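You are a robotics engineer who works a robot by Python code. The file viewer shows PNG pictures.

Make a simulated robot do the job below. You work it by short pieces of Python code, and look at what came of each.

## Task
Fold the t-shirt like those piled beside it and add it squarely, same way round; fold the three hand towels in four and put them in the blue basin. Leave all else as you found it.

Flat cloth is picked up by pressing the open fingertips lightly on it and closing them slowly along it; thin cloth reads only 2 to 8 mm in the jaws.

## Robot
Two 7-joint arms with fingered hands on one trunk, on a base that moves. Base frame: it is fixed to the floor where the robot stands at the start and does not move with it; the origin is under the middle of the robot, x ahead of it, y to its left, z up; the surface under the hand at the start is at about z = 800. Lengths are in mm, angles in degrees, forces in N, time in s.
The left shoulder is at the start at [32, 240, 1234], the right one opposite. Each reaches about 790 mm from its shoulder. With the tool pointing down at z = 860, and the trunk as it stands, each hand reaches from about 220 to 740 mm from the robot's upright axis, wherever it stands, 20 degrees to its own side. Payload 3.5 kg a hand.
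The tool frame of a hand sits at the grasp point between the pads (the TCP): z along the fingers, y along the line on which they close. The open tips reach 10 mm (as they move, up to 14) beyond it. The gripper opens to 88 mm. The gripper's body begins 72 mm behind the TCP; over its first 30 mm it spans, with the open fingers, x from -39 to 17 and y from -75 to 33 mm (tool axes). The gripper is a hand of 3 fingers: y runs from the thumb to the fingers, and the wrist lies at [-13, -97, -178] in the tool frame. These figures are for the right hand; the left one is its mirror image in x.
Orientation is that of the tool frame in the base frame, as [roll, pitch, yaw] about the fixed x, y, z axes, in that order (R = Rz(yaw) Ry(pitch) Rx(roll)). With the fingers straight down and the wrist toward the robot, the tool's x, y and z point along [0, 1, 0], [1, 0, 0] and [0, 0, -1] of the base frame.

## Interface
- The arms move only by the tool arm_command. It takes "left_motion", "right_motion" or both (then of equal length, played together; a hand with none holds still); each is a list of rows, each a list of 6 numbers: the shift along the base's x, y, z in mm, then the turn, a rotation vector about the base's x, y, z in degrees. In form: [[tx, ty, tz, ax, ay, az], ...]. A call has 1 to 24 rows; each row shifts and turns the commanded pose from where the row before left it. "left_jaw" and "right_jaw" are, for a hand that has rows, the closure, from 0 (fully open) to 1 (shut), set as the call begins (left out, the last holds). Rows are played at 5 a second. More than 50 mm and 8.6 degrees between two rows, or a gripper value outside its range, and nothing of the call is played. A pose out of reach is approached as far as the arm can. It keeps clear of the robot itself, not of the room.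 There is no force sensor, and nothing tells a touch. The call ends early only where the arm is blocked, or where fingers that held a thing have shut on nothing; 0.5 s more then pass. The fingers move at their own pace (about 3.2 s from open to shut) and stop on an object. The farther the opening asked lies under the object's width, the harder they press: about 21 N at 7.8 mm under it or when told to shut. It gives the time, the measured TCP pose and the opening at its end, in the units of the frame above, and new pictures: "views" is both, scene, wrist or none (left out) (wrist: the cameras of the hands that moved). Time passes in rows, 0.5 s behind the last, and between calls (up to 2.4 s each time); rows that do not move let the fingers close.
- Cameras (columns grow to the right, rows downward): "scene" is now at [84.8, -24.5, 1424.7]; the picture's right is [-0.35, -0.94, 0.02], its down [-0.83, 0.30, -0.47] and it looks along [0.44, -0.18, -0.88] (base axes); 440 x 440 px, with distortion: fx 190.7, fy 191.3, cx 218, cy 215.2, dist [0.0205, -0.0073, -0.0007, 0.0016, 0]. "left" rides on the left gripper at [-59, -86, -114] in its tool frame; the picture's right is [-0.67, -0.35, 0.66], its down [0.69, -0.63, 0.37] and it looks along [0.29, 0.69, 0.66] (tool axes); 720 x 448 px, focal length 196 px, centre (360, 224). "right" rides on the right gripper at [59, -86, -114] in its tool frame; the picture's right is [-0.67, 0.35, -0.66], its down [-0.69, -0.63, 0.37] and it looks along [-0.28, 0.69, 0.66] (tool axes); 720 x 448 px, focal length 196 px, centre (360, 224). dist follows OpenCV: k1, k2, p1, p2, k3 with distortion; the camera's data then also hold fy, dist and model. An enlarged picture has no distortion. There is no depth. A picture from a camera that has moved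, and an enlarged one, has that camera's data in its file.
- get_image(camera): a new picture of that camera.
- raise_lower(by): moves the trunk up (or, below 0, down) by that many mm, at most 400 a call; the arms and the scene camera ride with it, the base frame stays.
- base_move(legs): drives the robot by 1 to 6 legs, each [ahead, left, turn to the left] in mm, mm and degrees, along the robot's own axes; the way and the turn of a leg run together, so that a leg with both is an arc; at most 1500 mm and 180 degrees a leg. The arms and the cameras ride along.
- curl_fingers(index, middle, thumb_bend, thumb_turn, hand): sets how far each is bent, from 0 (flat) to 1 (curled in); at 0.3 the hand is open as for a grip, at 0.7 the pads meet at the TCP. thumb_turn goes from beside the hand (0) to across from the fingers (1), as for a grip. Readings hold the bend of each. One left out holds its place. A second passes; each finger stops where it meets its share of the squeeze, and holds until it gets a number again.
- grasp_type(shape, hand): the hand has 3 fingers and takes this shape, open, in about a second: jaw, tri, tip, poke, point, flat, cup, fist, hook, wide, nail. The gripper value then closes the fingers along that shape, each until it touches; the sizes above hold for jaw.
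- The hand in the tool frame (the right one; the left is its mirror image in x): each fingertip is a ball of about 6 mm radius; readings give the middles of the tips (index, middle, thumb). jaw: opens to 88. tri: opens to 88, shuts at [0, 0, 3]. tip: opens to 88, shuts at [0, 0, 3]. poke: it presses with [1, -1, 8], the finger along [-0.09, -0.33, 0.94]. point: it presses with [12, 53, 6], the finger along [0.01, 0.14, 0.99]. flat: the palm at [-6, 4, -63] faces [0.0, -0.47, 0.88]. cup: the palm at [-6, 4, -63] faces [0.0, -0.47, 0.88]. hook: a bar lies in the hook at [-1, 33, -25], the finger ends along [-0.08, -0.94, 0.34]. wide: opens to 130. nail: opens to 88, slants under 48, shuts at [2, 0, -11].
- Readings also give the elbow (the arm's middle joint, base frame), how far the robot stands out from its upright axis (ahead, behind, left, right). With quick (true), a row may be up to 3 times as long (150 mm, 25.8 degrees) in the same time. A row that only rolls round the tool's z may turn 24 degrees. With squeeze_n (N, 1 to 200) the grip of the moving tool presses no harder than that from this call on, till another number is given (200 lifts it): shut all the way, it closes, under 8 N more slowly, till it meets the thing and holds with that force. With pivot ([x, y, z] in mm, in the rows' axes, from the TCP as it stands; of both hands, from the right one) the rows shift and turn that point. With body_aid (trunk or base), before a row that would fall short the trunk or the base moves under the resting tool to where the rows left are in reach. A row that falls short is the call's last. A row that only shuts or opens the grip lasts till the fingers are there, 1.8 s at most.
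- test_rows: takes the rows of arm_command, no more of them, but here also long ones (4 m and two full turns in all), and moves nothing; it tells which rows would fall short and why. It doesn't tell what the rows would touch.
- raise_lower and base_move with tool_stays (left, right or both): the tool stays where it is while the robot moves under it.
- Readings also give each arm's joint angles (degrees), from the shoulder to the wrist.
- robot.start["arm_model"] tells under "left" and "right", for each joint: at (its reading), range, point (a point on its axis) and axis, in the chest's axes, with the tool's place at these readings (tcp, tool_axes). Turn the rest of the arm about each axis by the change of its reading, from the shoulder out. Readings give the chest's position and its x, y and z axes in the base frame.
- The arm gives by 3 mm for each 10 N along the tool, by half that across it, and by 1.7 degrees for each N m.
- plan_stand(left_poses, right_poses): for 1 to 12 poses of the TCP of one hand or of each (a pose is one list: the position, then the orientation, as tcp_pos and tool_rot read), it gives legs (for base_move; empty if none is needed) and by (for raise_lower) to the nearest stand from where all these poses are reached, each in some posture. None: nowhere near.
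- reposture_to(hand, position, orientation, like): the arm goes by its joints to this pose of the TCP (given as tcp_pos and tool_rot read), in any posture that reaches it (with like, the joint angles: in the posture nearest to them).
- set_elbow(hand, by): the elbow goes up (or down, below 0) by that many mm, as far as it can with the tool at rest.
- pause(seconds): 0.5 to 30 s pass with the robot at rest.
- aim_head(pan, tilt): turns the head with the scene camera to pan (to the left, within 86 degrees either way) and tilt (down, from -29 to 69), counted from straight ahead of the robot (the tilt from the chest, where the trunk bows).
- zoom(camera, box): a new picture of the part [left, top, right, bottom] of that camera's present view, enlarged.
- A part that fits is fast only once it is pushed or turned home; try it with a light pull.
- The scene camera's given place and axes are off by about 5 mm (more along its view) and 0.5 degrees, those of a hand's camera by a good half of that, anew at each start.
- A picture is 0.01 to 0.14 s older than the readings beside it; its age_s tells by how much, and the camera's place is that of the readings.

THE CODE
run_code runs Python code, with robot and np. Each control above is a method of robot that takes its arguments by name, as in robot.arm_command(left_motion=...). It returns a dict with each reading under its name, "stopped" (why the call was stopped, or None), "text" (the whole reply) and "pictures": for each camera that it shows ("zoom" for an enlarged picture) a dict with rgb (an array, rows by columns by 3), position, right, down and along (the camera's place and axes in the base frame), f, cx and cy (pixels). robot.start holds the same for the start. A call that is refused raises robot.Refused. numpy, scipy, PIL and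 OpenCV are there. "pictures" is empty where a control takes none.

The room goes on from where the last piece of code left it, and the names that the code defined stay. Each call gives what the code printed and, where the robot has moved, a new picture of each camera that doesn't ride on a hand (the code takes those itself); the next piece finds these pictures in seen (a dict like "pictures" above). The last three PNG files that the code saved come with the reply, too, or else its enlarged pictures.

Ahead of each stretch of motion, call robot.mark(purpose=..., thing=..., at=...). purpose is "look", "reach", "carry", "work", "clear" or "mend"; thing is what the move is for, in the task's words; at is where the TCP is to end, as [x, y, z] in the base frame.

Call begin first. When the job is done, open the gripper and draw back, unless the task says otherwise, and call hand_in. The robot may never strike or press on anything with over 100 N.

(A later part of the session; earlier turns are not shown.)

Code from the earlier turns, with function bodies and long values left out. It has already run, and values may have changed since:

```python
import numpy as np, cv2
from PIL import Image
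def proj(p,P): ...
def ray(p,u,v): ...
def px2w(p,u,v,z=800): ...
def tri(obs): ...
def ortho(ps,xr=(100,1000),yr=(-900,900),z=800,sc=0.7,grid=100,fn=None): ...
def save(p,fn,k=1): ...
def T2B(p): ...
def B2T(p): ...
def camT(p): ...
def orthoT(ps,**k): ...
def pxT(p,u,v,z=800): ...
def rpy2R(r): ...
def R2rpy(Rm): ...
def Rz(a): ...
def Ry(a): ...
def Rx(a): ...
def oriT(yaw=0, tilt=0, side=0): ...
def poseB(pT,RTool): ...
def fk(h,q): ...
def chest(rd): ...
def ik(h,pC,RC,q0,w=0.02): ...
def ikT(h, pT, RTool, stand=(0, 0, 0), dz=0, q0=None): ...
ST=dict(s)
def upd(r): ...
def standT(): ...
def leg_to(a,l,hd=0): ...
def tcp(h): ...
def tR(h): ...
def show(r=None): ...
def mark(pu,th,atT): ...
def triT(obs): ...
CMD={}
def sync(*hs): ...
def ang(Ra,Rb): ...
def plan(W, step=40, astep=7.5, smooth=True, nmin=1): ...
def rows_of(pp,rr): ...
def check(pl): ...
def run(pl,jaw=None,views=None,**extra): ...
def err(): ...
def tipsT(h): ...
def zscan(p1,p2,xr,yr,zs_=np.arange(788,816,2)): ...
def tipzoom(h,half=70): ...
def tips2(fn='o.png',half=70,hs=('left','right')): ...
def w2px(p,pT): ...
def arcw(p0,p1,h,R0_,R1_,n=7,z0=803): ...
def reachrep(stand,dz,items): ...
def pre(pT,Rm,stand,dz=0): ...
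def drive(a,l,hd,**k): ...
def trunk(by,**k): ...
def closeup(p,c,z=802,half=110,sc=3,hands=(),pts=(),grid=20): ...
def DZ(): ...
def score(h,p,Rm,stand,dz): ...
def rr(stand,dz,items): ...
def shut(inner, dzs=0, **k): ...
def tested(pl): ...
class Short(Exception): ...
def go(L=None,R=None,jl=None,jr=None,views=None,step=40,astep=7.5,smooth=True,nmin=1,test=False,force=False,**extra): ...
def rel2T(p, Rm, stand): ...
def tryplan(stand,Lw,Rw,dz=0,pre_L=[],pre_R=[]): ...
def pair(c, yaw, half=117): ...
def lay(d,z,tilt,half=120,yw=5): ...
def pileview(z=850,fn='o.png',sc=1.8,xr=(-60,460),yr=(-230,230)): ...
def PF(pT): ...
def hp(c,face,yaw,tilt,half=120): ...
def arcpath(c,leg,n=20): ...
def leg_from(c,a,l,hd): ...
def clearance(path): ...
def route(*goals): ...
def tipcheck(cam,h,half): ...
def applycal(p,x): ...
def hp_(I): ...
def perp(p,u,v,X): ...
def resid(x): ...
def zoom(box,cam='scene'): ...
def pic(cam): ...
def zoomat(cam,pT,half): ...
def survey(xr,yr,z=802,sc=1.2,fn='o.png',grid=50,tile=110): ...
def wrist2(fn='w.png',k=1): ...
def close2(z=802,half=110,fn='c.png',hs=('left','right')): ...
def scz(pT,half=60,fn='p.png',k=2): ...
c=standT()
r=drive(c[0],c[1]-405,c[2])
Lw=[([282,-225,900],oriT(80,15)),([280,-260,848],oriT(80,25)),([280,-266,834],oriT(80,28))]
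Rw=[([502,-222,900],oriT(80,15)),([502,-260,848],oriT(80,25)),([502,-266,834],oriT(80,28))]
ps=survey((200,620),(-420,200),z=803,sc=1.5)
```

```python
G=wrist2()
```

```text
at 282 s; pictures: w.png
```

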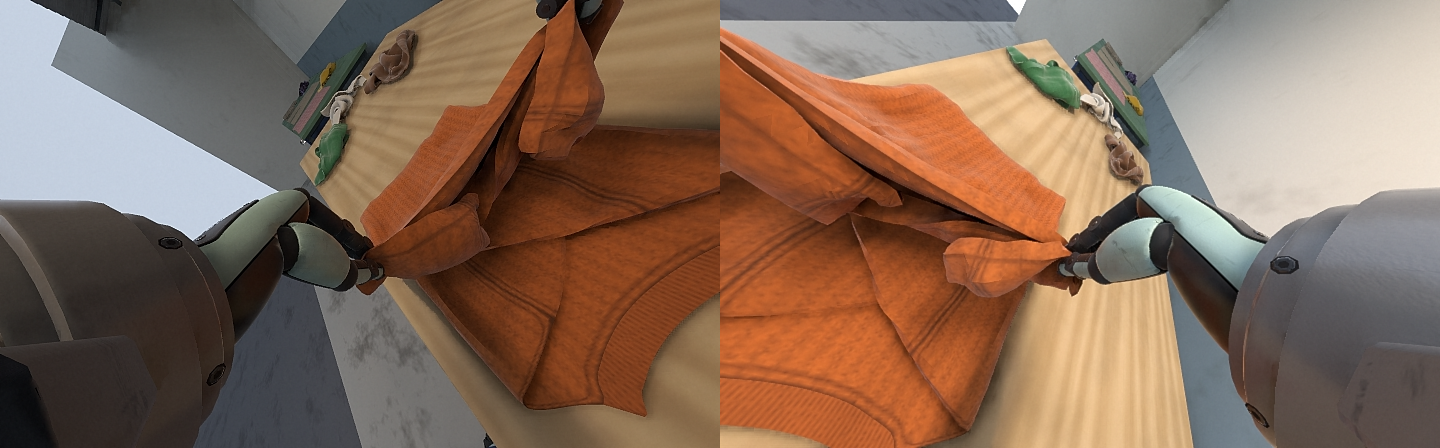

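```python
print(tcp('left'),tcp('right'),standT())
mark('work','t-shirt',[280,-266,834])
drive(-30,-615,60,tool_stays='both')
print(tcp('left'),tcp('right'),standT())
go(Lw,Rw,test=True)
go(Lw[:2],Rw[:2],step=30)
print(tcp('left'),tcp('right'))
ps=survey((200,620),(-420,200),z=810,sc=1.5);G=wrist2()
```

```text
[ 281.44487494 -176.14332905  962.        ] [ 499.13765271 -173.54438524  962.1       ] [ -31.6427897  -535.91124625   59.5       ]
[ 280.27466893 -176.16818655  962.1       ] [ 498.07593407 -173.84893989  962.4       ] [ -36.29282627 -612.68882866   60.        ]
rows 4 OK
[ 280.62976125 -260.8722237   847.8       ] [ 502.17782419 -260.74649162  848.5       ]
at 287 s; pictures: scene, o.png, w.png
```

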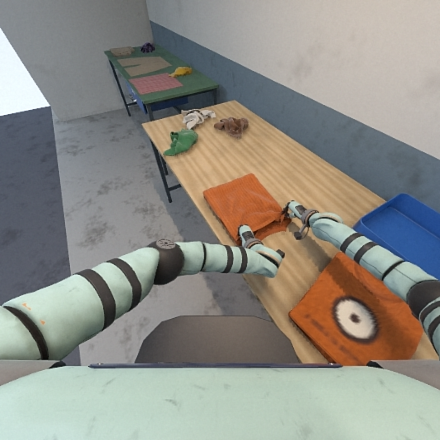

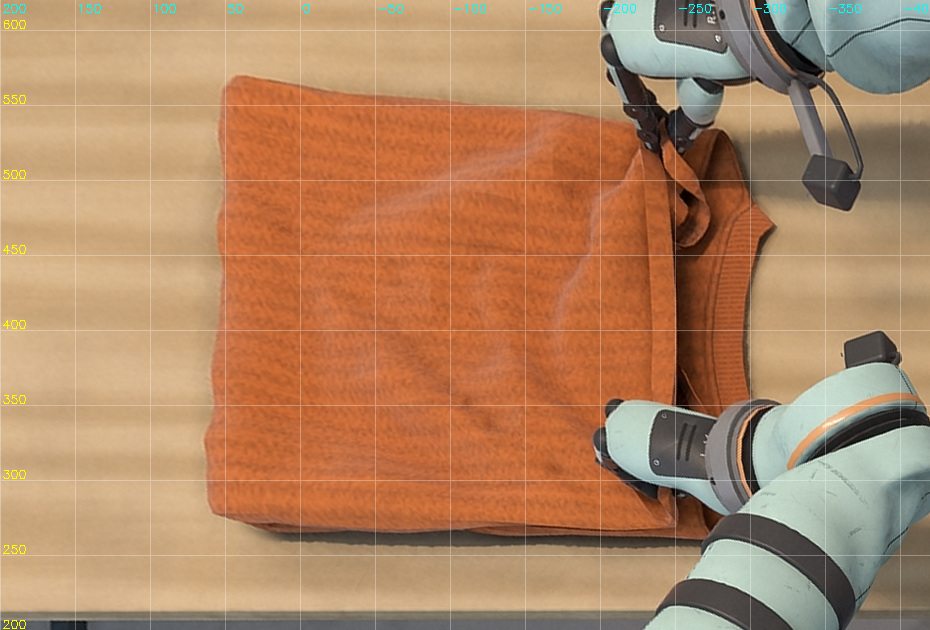

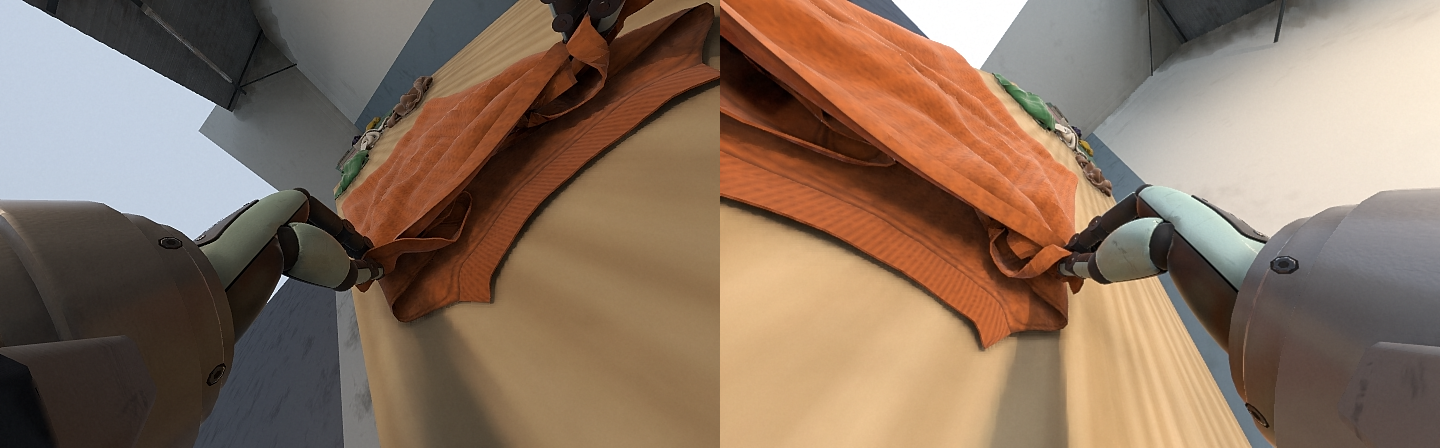

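```python
orthoT(ps,xr=(220,600),yr=(-380,-120),z=842,sc=2.5,grid=20,fn='o.png')
tips2('p.png',half=110)
```

```text
at 289 s; pictures: o.png, p.png
```

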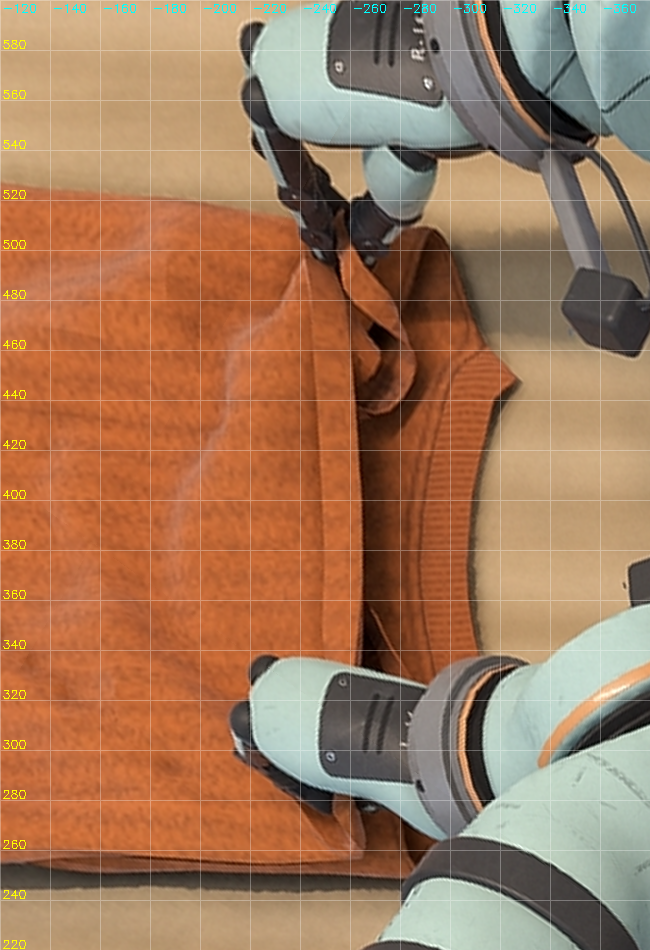

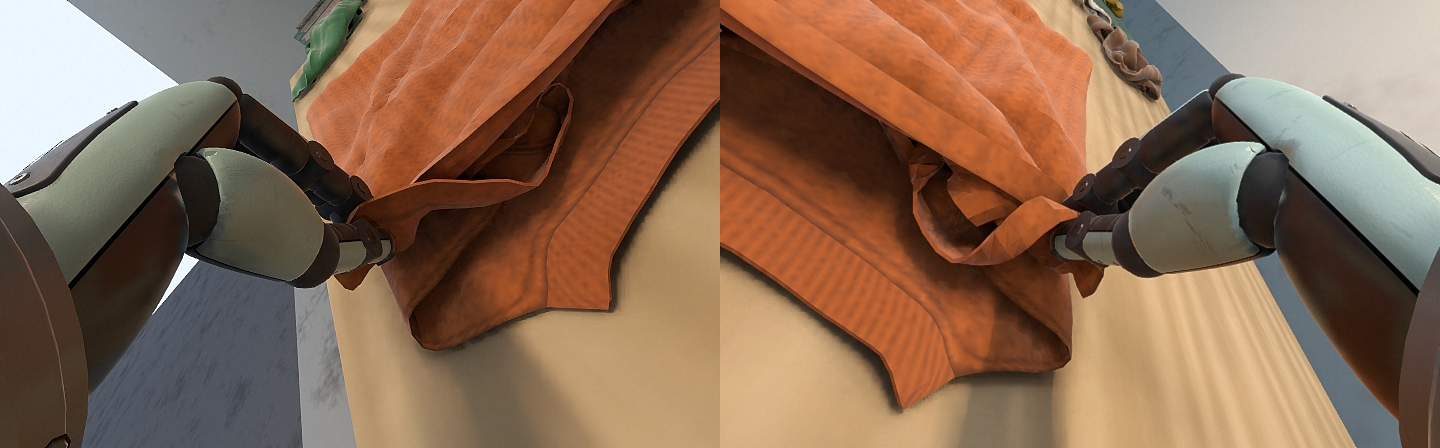

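```python
for tl in (25,20,15):
    print(tl);go([([280,-284,830],oriT(80,tl))],[([503,-286,830],oriT(80,tl))],test=True,step=15)
```

```text
25
rows 3 left hand would fall short: row 3 (row 3: the arm would meet the robot's body; short by 5.0 mm and 0.0 degrees; the last pose is in reach with the trunk moved by -50.0 mm; with body_aid the robot looks for a place from which the rows are in reach)
left 
20
rows 3 OK
15
rows 3 OK
at 289 s; pictures: scene
```

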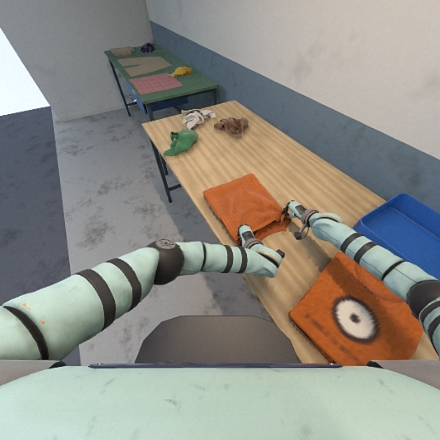

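```python
mark('work','t-shirt',[280,-284,830])
go([([280,-284,830],oriT(80,20))],[([503,-286,830],oriT(80,20))],step=15)
print(tcp('left'),tcp('right'))
ps=survey((200,620),(-420,200),z=815,sc=1.5);tips2('p.png',half=110)
```

```text
[ 279.86347299 -284.33736386  830.4       ] [ 503.19650371 -285.77172473  829.9       ]
at 291 s; pictures: scene, o.png, p.png
```

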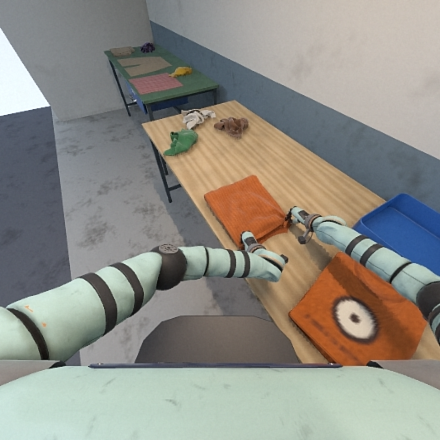

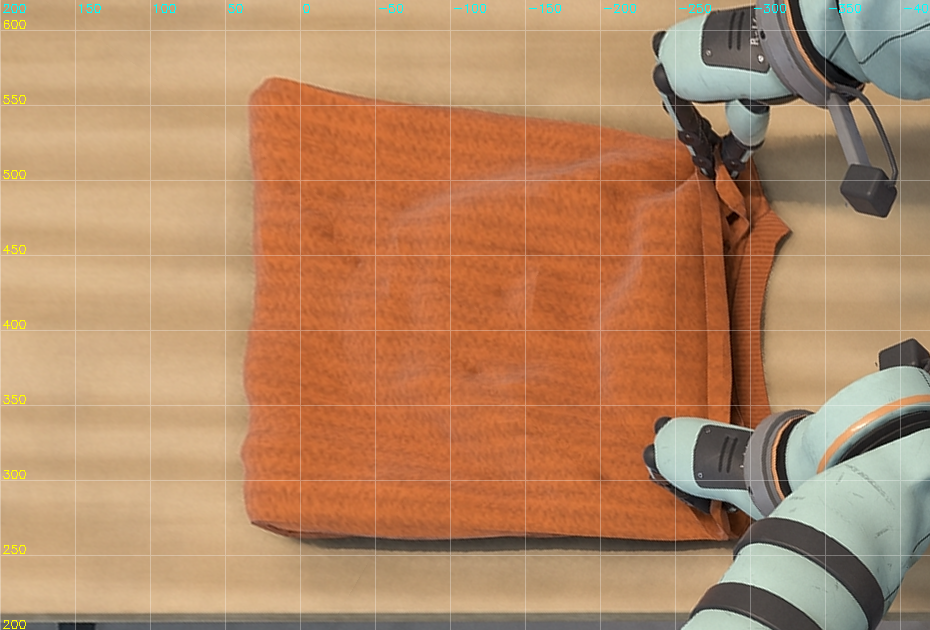

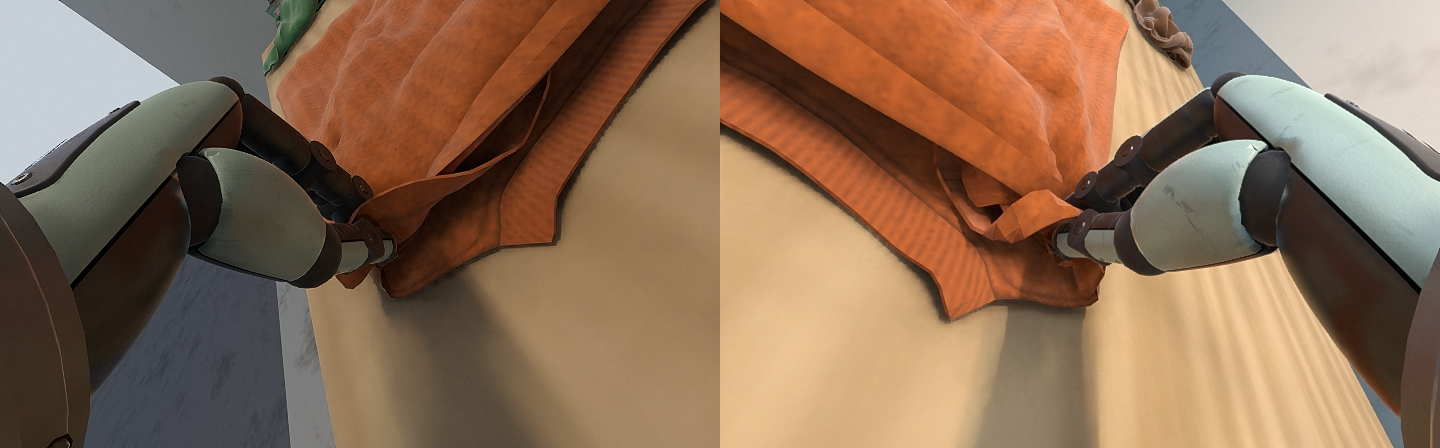

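```python
mark('clear','t-shirt',[280,-302,850])
go([([280,-296,832],),([280,-303,852],)],[([503,-298,832],),([505,-305,852],)],jl=0.5,jr=0.5,nmin=9)
print(tcp('left'),tcp('right'),tipsT('left'),tipsT('right'))
ps=survey((200,620),(-420,200),z=815,sc=1.5);tips2('p.png',half=110)
```

```text
[ 279.9453335 -303.075915   851.6      ] [ 504.68079996 -305.36067224  851.4       ] [[ 289.2322595  -276.87291314  857.48945661]
 [ 274.68573416 -273.57859402  857.41159791]
 [ 275.18376811 -328.41018005  839.07831844]] [[ 504.10339185 -277.51119482  858.51991623]
 [ 518.91914266 -279.87392314  857.98978131]
 [ 500.01044032 -331.3174398   839.93858828]]
at 293 s; pictures: scene, o.png, p.png
```

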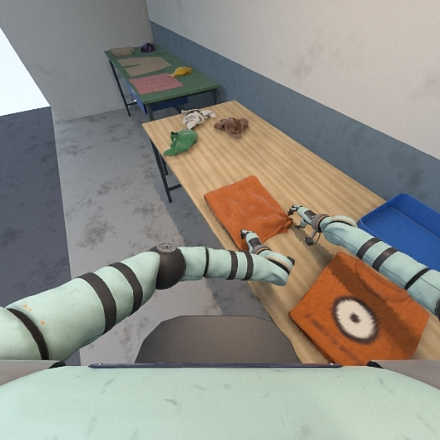

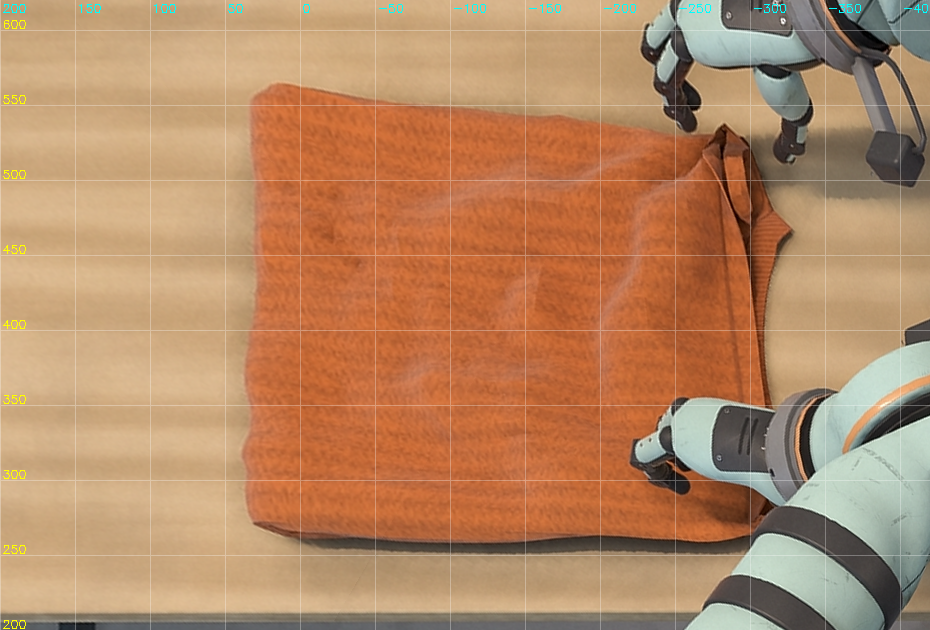

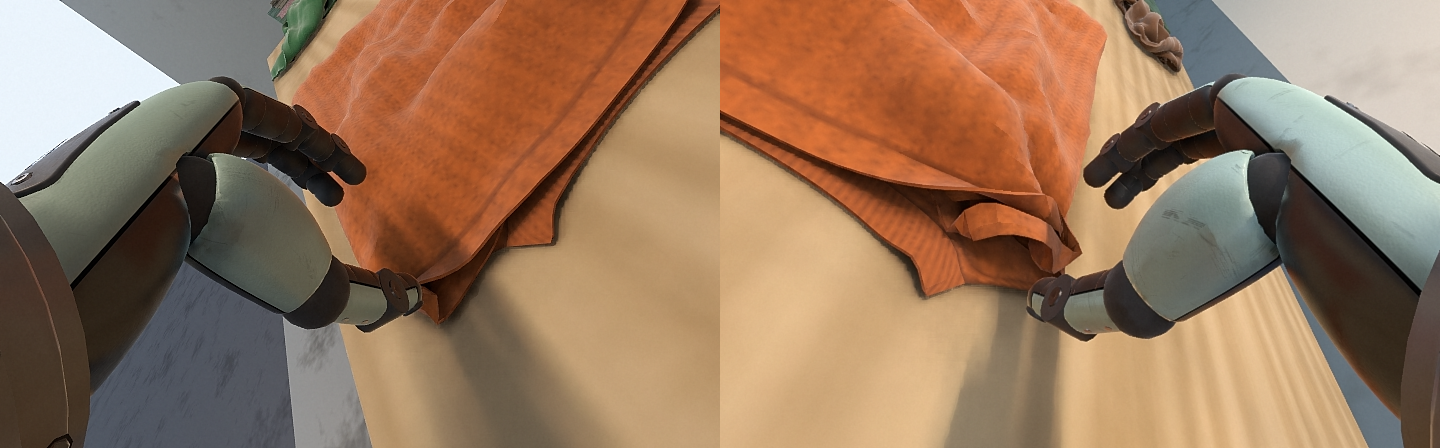

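```python
G=close2(z=808,half=90)
z=scz([500,-280,810],half=22,fn='p.png',k=2)
```

```text
at 293 s; pictures: c.png, p.png
```

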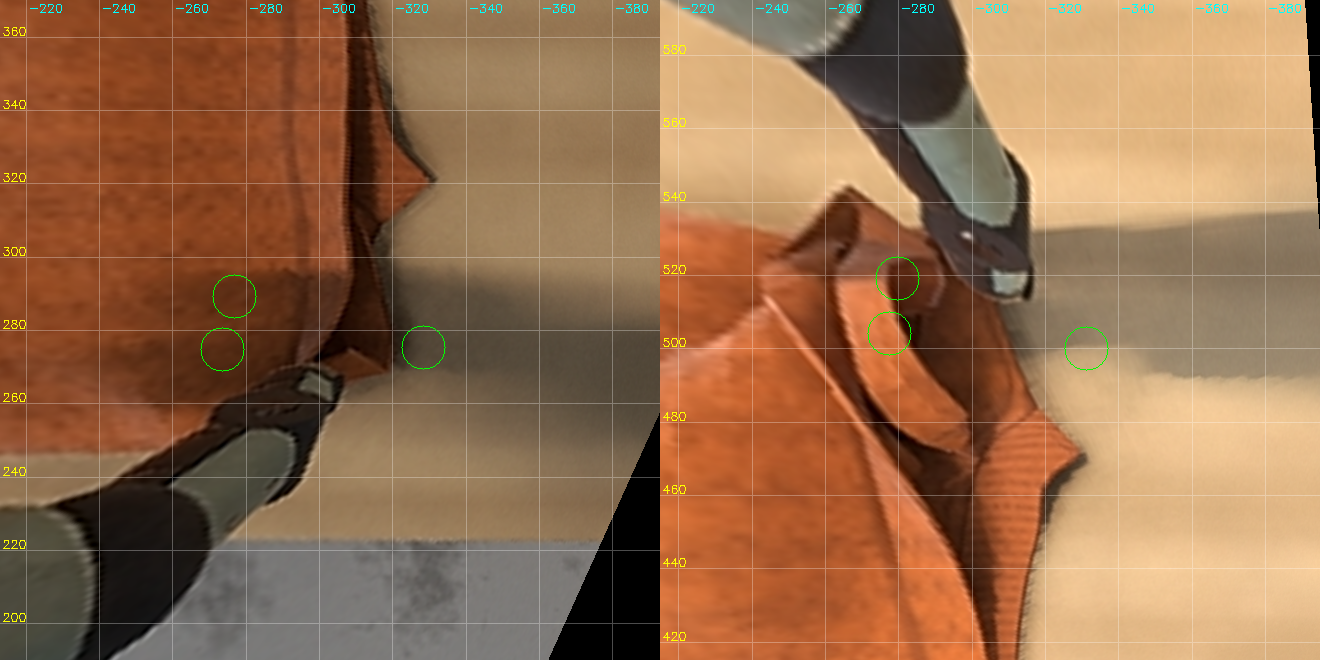

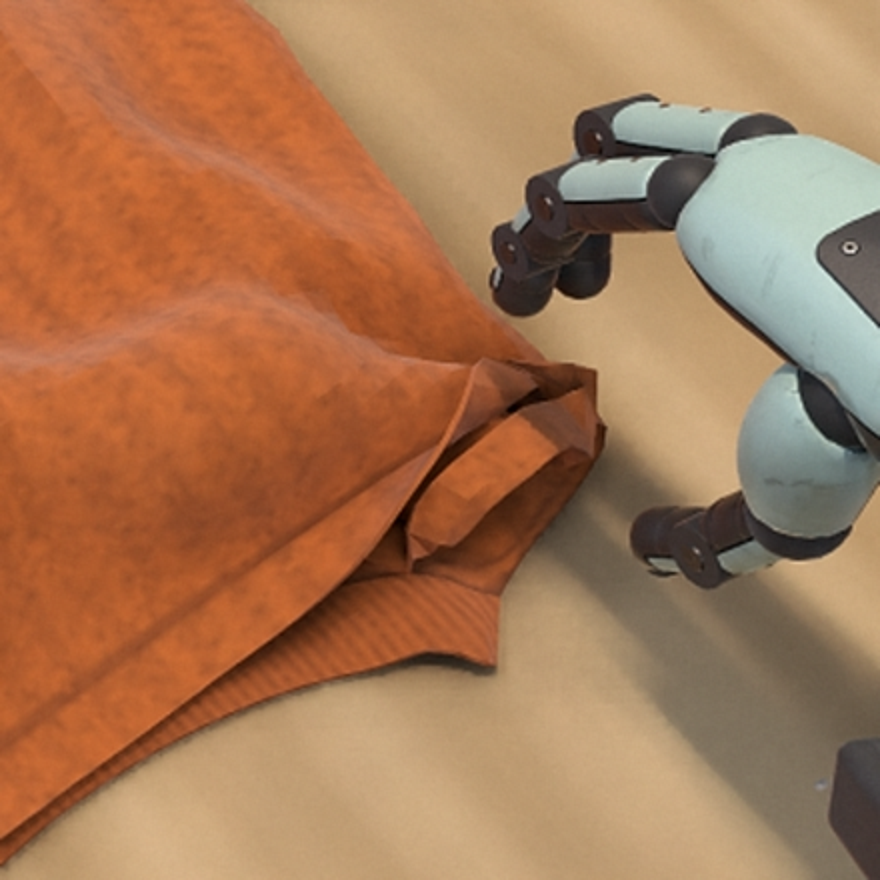

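```python
mark('reach','t-shirt',[279,-302,815])
Lg=[([279,-302,835],oriT(80,16)),([279,-302,815.3],oriT(80,15))];Rg=[([506,-291,835],oriT(80,16)),([506,-290,815.3],oriT(80,15))]
go(Lg,Rg,step=12)
print(tipsT('left').round(1),tipsT('right').round(1))
tips2('p.png',half=90)
```

```text
[[ 288.6 -276.4  820.7]
 [ 274.1 -273.1  820.5]
 [ 274.9 -328.7  806.8]] [[ 504.8 -262.6  822.5]
 [ 519.1 -264.4  821.4]
 [ 500.9 -317.4  808.5]]
at 294 s; pictures: scene, p.png
```

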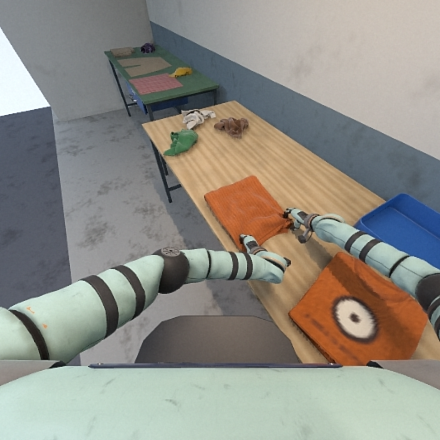

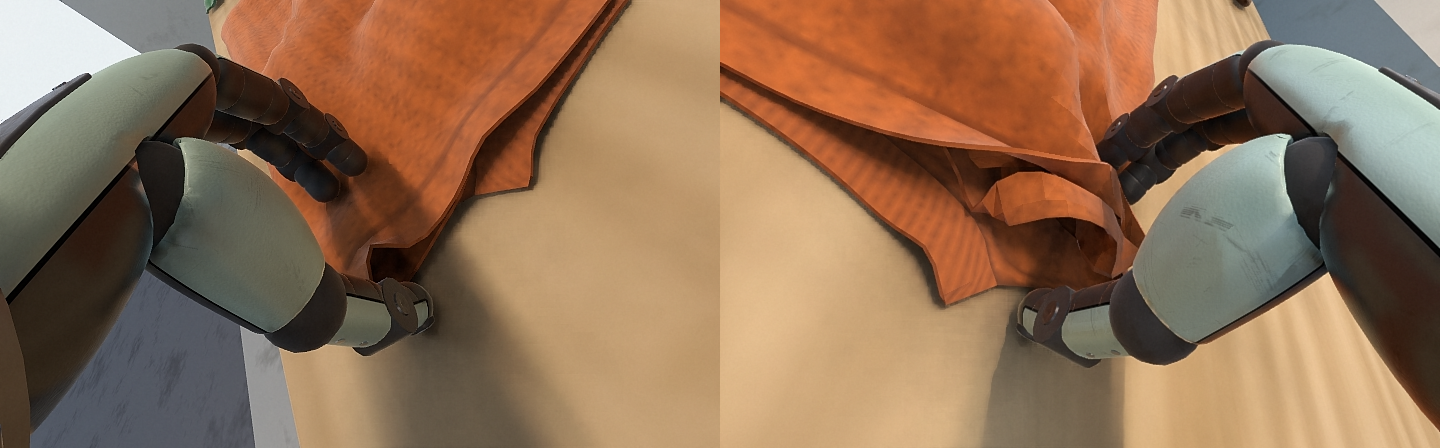

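```python
mark('work','t-shirt',[283,-278,810])
pL,RL=CMD['left'];pR,RR=CMD['right']
d=Rz(80)@np.array([1,0,0])
def scoopw(p,dz0,dist,zf,n=4):
    return [(p+[0,0,dz0],)]+[(np.r_[(p+d*dist*t)[:2],p[2]+dz0+(zf-p[2]-dz0)*t],) for t in np.linspace(0,1,n+1)[1:]]
go(scoopw(pL,-1.2,19,809.8),scoopw(pR,-2.2,19,809.2),jl=1,jr=1,nmin=9,smooth=False,step=[10,2.6,2.6,2.6,2.6])
print(tcp('left'),tcp('right'),ST['left_finger_gap'],ST['right_finger_gap'],tipsT('left').round(1),tipsT('right').round(1))
tips2('p.png',half=90)
```

```text
[ 282.21348753 -285.14199525  813.3       ] [ 508.71308122 -271.5117327   814.8       ] 0.0 0.4 [[ 287.7 -284.   810.6]
 [ 273.5 -283.5  810.1]
 [ 280.4 -293.5  807.5]] [[ 503.9 -268.6  812.8]
 [ 517.7 -269.5  812.3]
 [ 508.  -282.8  808.6]]
at 297 s; pictures: scene, p.png
```

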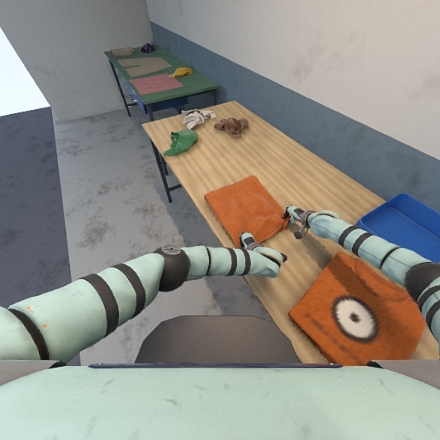

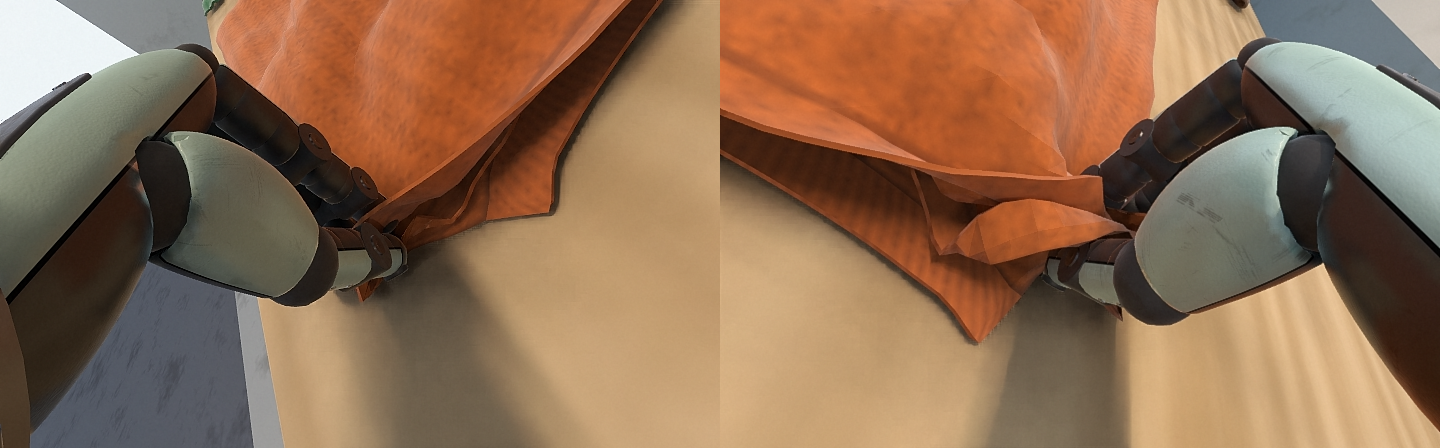

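```python
mark('carry','t-shirt',[280,-130,1130])
go([([281,-283,830],),([279,-275,880],oriT(80,15))],[([509,-272,830],),([511,-270,880],oriT(80,15))],step=[10,20])
print(tcp('left'),tcp('right'),ST['left_finger_gap'],ST['right_finger_gap'])
tips2('p.png',half=110);z=scz([400,-260,850],half=45,fn='s.png',k=2)
```

```text
[ 279.16794106 -274.52480887  880.        ] [ 511.09135813 -269.62393003  880.        ] 0.0 0.0
at 299 s; pictures: scene, p.png, s.png
```

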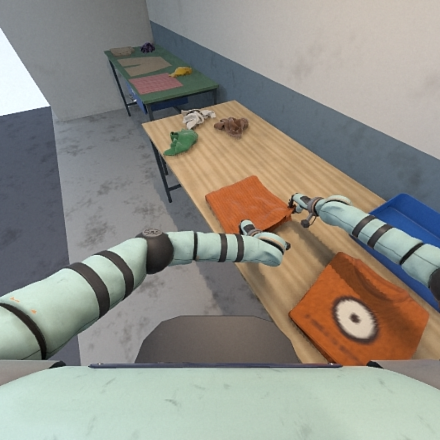

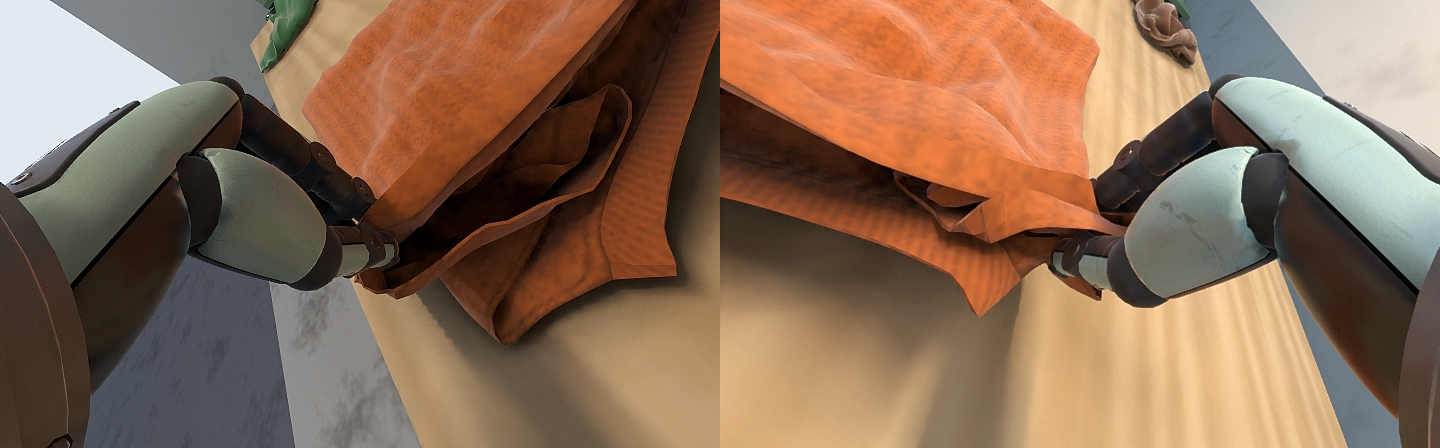

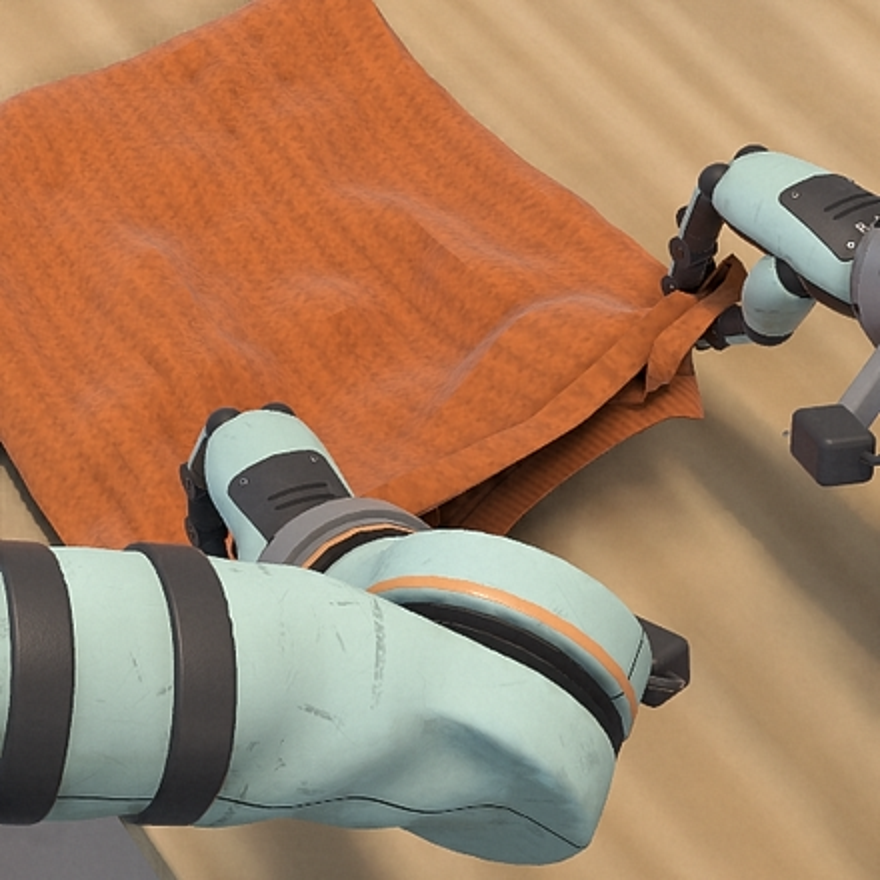

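```python
mark('mend','t-shirt',[280,-300,845])
go([([281,-286,850],),([281,-290,826],oriT(80,10))],[([510,-274,850],),([510,-275,830],)],step=20)
go([([281,-296,828],),([280,-302,848],oriT(80,6))],None,jl=0.42,nmin=9)
print(tcp('left'),tcp('right'),tipsT('left').round(1))
G=close2(z=806,half=90);tips2('p.png',half=110)
```

```text
[ 280.03461584 -301.64691931  847.6       ] [ 509.51260531 -274.95567829  830.1       ] [[ 290.6 -271.2  846.7]
 [ 276.8 -268.7  847. ]
 [ 274.8 -332.1  842.3]]
at 303 s; pictures: scene, c.png, p.png
```

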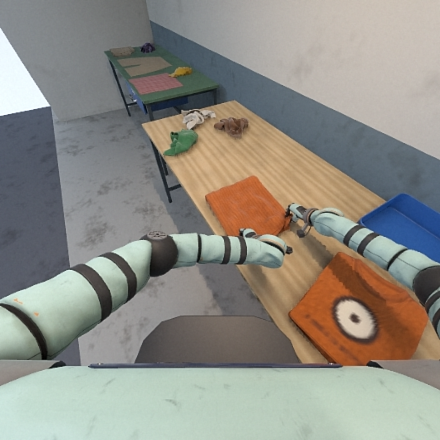

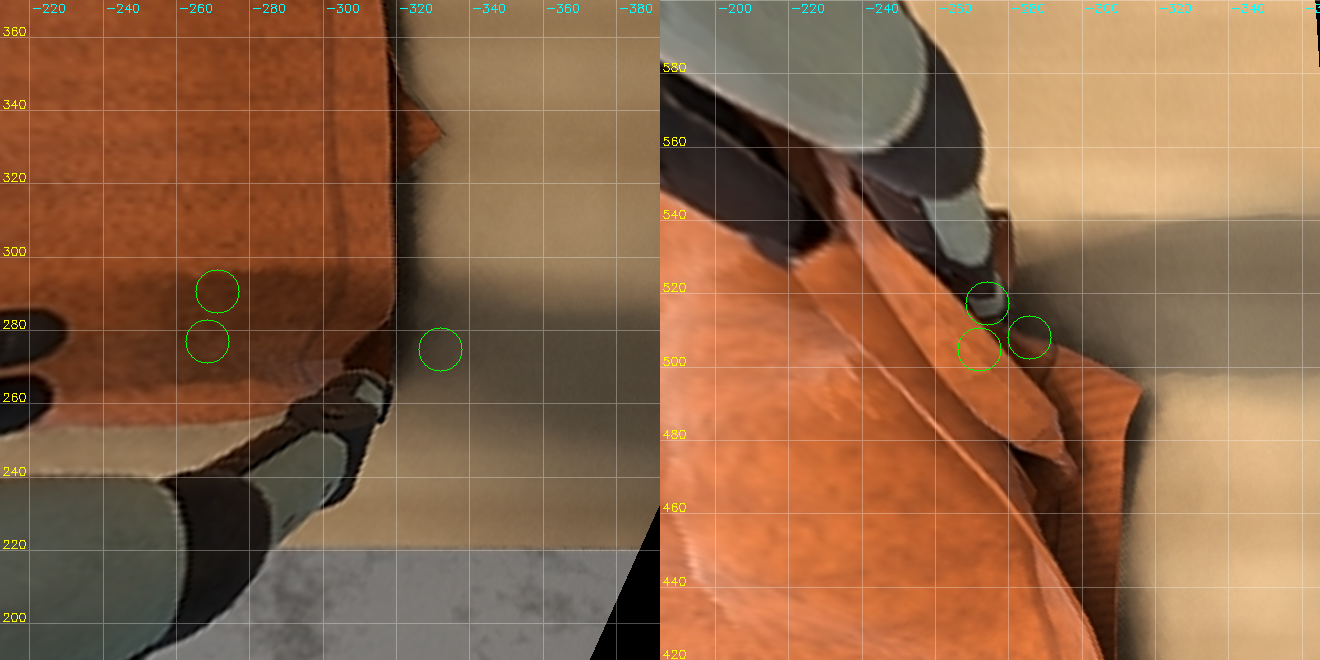

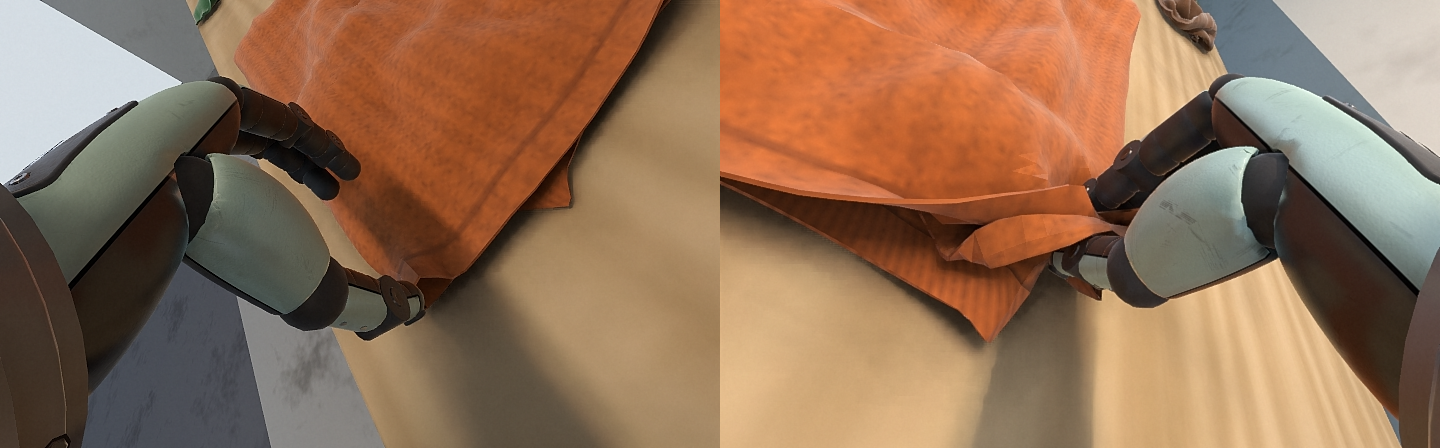

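```python
zs=[zoomat('scene',[290,-300,808],22),zoomat('right',[300,-305,808],45),zoomat('left',[285,-305,808],35)]
ims=[]
for z in zs:
    if z is None: print('none');continue
    im=z['rgb'].copy()
    for P in ([275,-298,804],[334,-333,803]):
        u,v=w2px(z,P);cv2.circle(im,(int(u),int(v)),4,(0,255,0),1)
    ims.append(cv2.resize(im,(int(im.shape[1]*520/im.shape[0]),520)))
Image.fromarray(np.hstack(ims)).save('p.png')
```

```text
none
at 303 s; pictures: p.png
```

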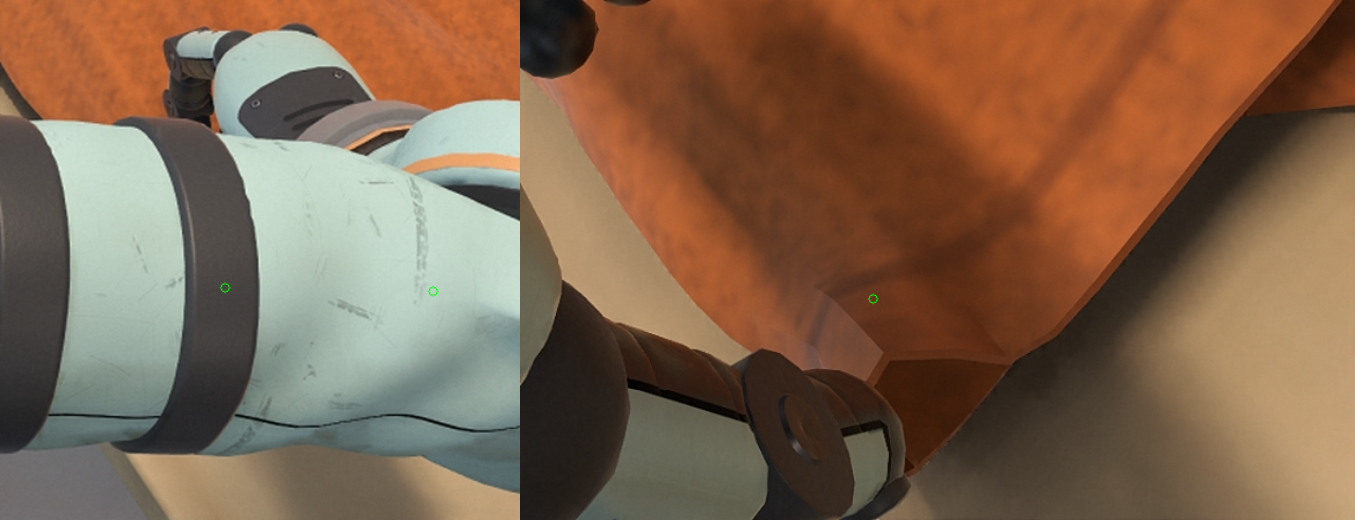

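```python
mark('mend','t-shirt',[303,-279,810])
go([([301,-281,842],oriT(82,2)),([302,-279,825],oriT(82,1)),([302,-279,810],oriT(82,1))],None,jl=0.55,step=[12,12,8])
print(tcp('left'),tipsT('left').round(1))
tips2('s.png',half=80,hs=('left',))
shut({'left':1})
print(tcp('left'),tipsT('left').round(1),ST['left_finger_gap'])
go([(CMD['left'][0]+[0,0,15],),([300,-262,880],oriT(82,10))],[([510,-274,840],),([510,-268,880],oriT(80,12))],step=[8,20])
tips2('p.png',half=110)
```

```text
Traceback (most recent call last):
  File "code121", line 2, in <module>
    go([([301,-281,842],oriT(82,2)),([302,-279,825],oriT(82,1)),([302,-279,810],oriT(82,1))],None,jl=0.55,step=[12,12,8])
    ~~^^^^^^^^^^^^^^^^^^^^^^^^^^^^^^^^^^^^^^^^^^^^^^^^^^^^^^^^^^^^^^^^^^^^^^^^^^^^^^^^^^^^^^^^^^^^^^^^^^^^^^^^^^^^^^^^^^^
  File "code43", line 18, in go
    if not ok and not force: raise Short(t)
                             ^^^^^^^^^^^^^^
Short: left hand would fall short: row 6 (row 6: the arm would meet the robot's body; short by 7.0 mm and 0.0 degrees; the last pose is in reach with the trunk moved by -50.0 mm; with body_aid the robot looks for a place from which the rows are in reach)
left fingertips at the last pose, as now bent (base frame): [[201.0, -345.0, 807.0], [189.0, -337.0, 807.0], [166.0, -397.0, 806.0]]
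at 303 s; pictures: scene
```

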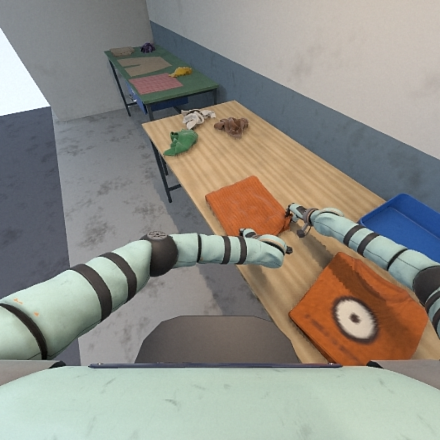

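```python
for yw,tl,sd in [(80,3,0),(75,2,0),(70,2,0),(80,2,-8),(80,2,8),(85,2,0),(90,2,0)]:
    print(yw,tl,sd,end=' ');go([([301,-281,842],oriT(yw,tl,sd)),([302,-279,825],),([302,-279,810],),([306,-257,810],)],None,step=[12,12,8,8],test=True)
```

```text
80 3 0 rows 9 left hand would fall short: row 6, 8, 9 (row 6: the arm would meet the robot's body; short by 5.0 mm and 0.0 degrees; the last pose is in reach with the trunk moved by -100.0 mm; with body_aid the robot looks for a place from which the rows are in reach)
left 
75 2 0 rows 9 OK
70 2 0 rows 9 OK
80 2 -8 rows 9 OK
80 2 8 rows 9 left hand would fall short: row 3, 4, 5, 6 (row 3: the arm would meet the robot's body; short by 6.0 mm and 2.0 degrees; the last pose is in reach with the trunk moved by -100.0 mm; with body_aid the robot looks for a place from which the rows are in reach)
left 
85 2 0 rows 9 left hand would fall short: row 4, 5, 6, 8, 9 (row 4: the arm would meet the robot's body; short by 3.0 mm and 0.0 degrees; the last pose is in reach with the trunk moved by -100.0 mm; with body_aid the robot looks for a place from which the rows are in reach)
left 
90 2 0 rows 9 left hand would fall short: row 3, 4, 5, 6, 9 (row 3: the arm would meet the robot's body; short by 4.0 mm and 2.0 degrees; the last pose is in reach with the trunk moved by -100.0 mm; with body_aid the robot looks for a place from which the rows are in reach)
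left
at 303 s; pictures: scene
```

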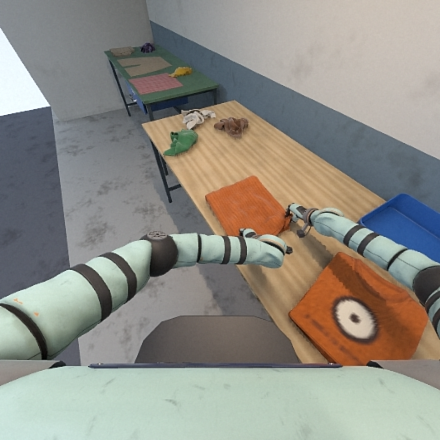

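```python
mark('mend','t-shirt',[304,-279,810])
go([([302,-281,842],oriT(76,2)),([304,-279,825],oriT(75,2)),([304,-279,810],)],None,jl=0.55,step=[12,12,8])
print(tcp('left'),tipsT('left').round(1))
tips2('s.png',half=80,hs=('left',))
shut({'left':1})
print(tcp('left'),tipsT('left').round(1),ST['left_finger_gap'])
mark('carry','t-shirt',[300,-130,1130])
go([(CMD['left'][0]+[0,0,15],),([301,-258,880],oriT(78,10))],[([510,-274,840],),([510,-268,880],oriT(80,12))],step=[8,20])
tips2('p.png',half=110)
```

```text
[ 304.10613943 -278.2592783   814.1       ] [[ 315.3 -255.   812.2]
 [ 302.  -251.3  812.3]
 [ 297.7 -303.5  810.9]]
[ 309.44530953 -259.67048429  815.2       ] [[ 315.5 -255.3  812.4]
 [ 301.  -252.1  812.8]
 [ 305.5 -273.9  811.2]] 5.2
at 308 s; pictures: scene, s.png, p.png
```

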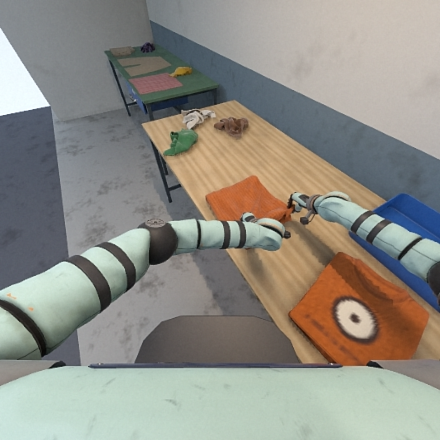

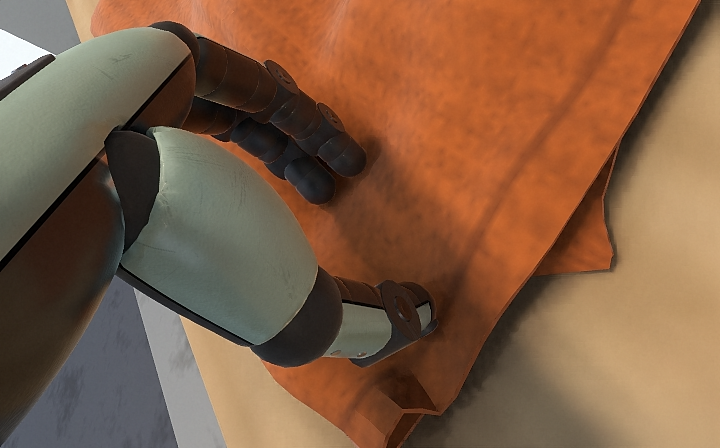

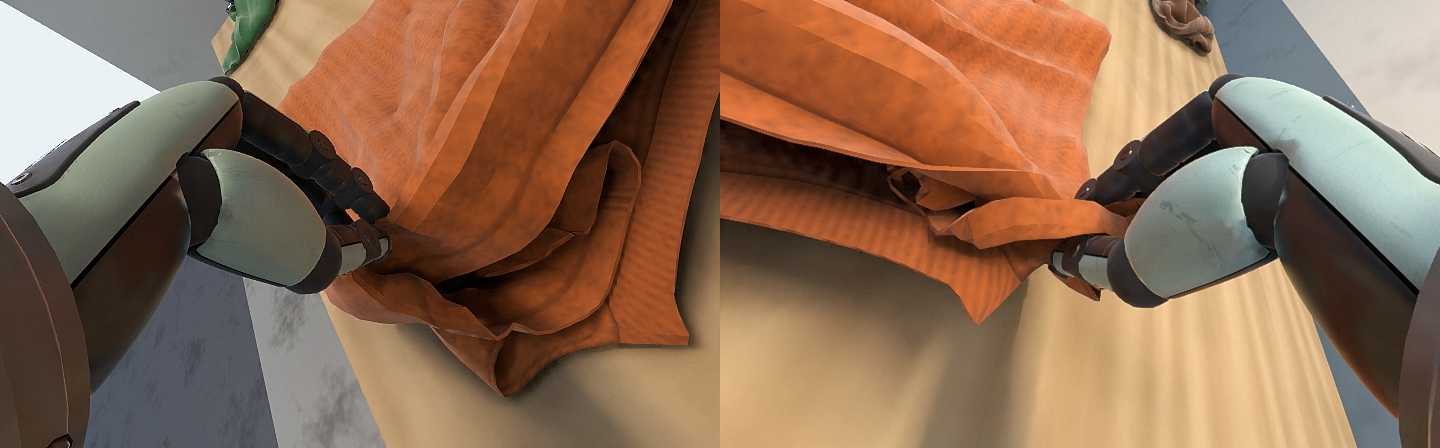

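```python
print(ST['left_finger_gap'],tcp('left'),tcp('right'))
Gl=pic('left');zl=zoomat('left',[310,-300,803],70)
orthoT([Gl,zl],xr=(230,430),yr=(-380,-180),z=803,sc=4,grid=20,fn='o.png')
print(Gl['position'],B2T(Gl['position']))
z=scz([400,-150,830],half=55,fn='s.png',k=2)
```

```text
0.7 [ 301.05385014 -257.66963211  880.2       ] [ 509.8866921  -267.62423511  880.        ]
[ 178.85049775 -467.63199748  978.08344293] [ 335.85379596 -371.3077071   978.08344293]
at 312 s; pictures: o.png, s.png
```

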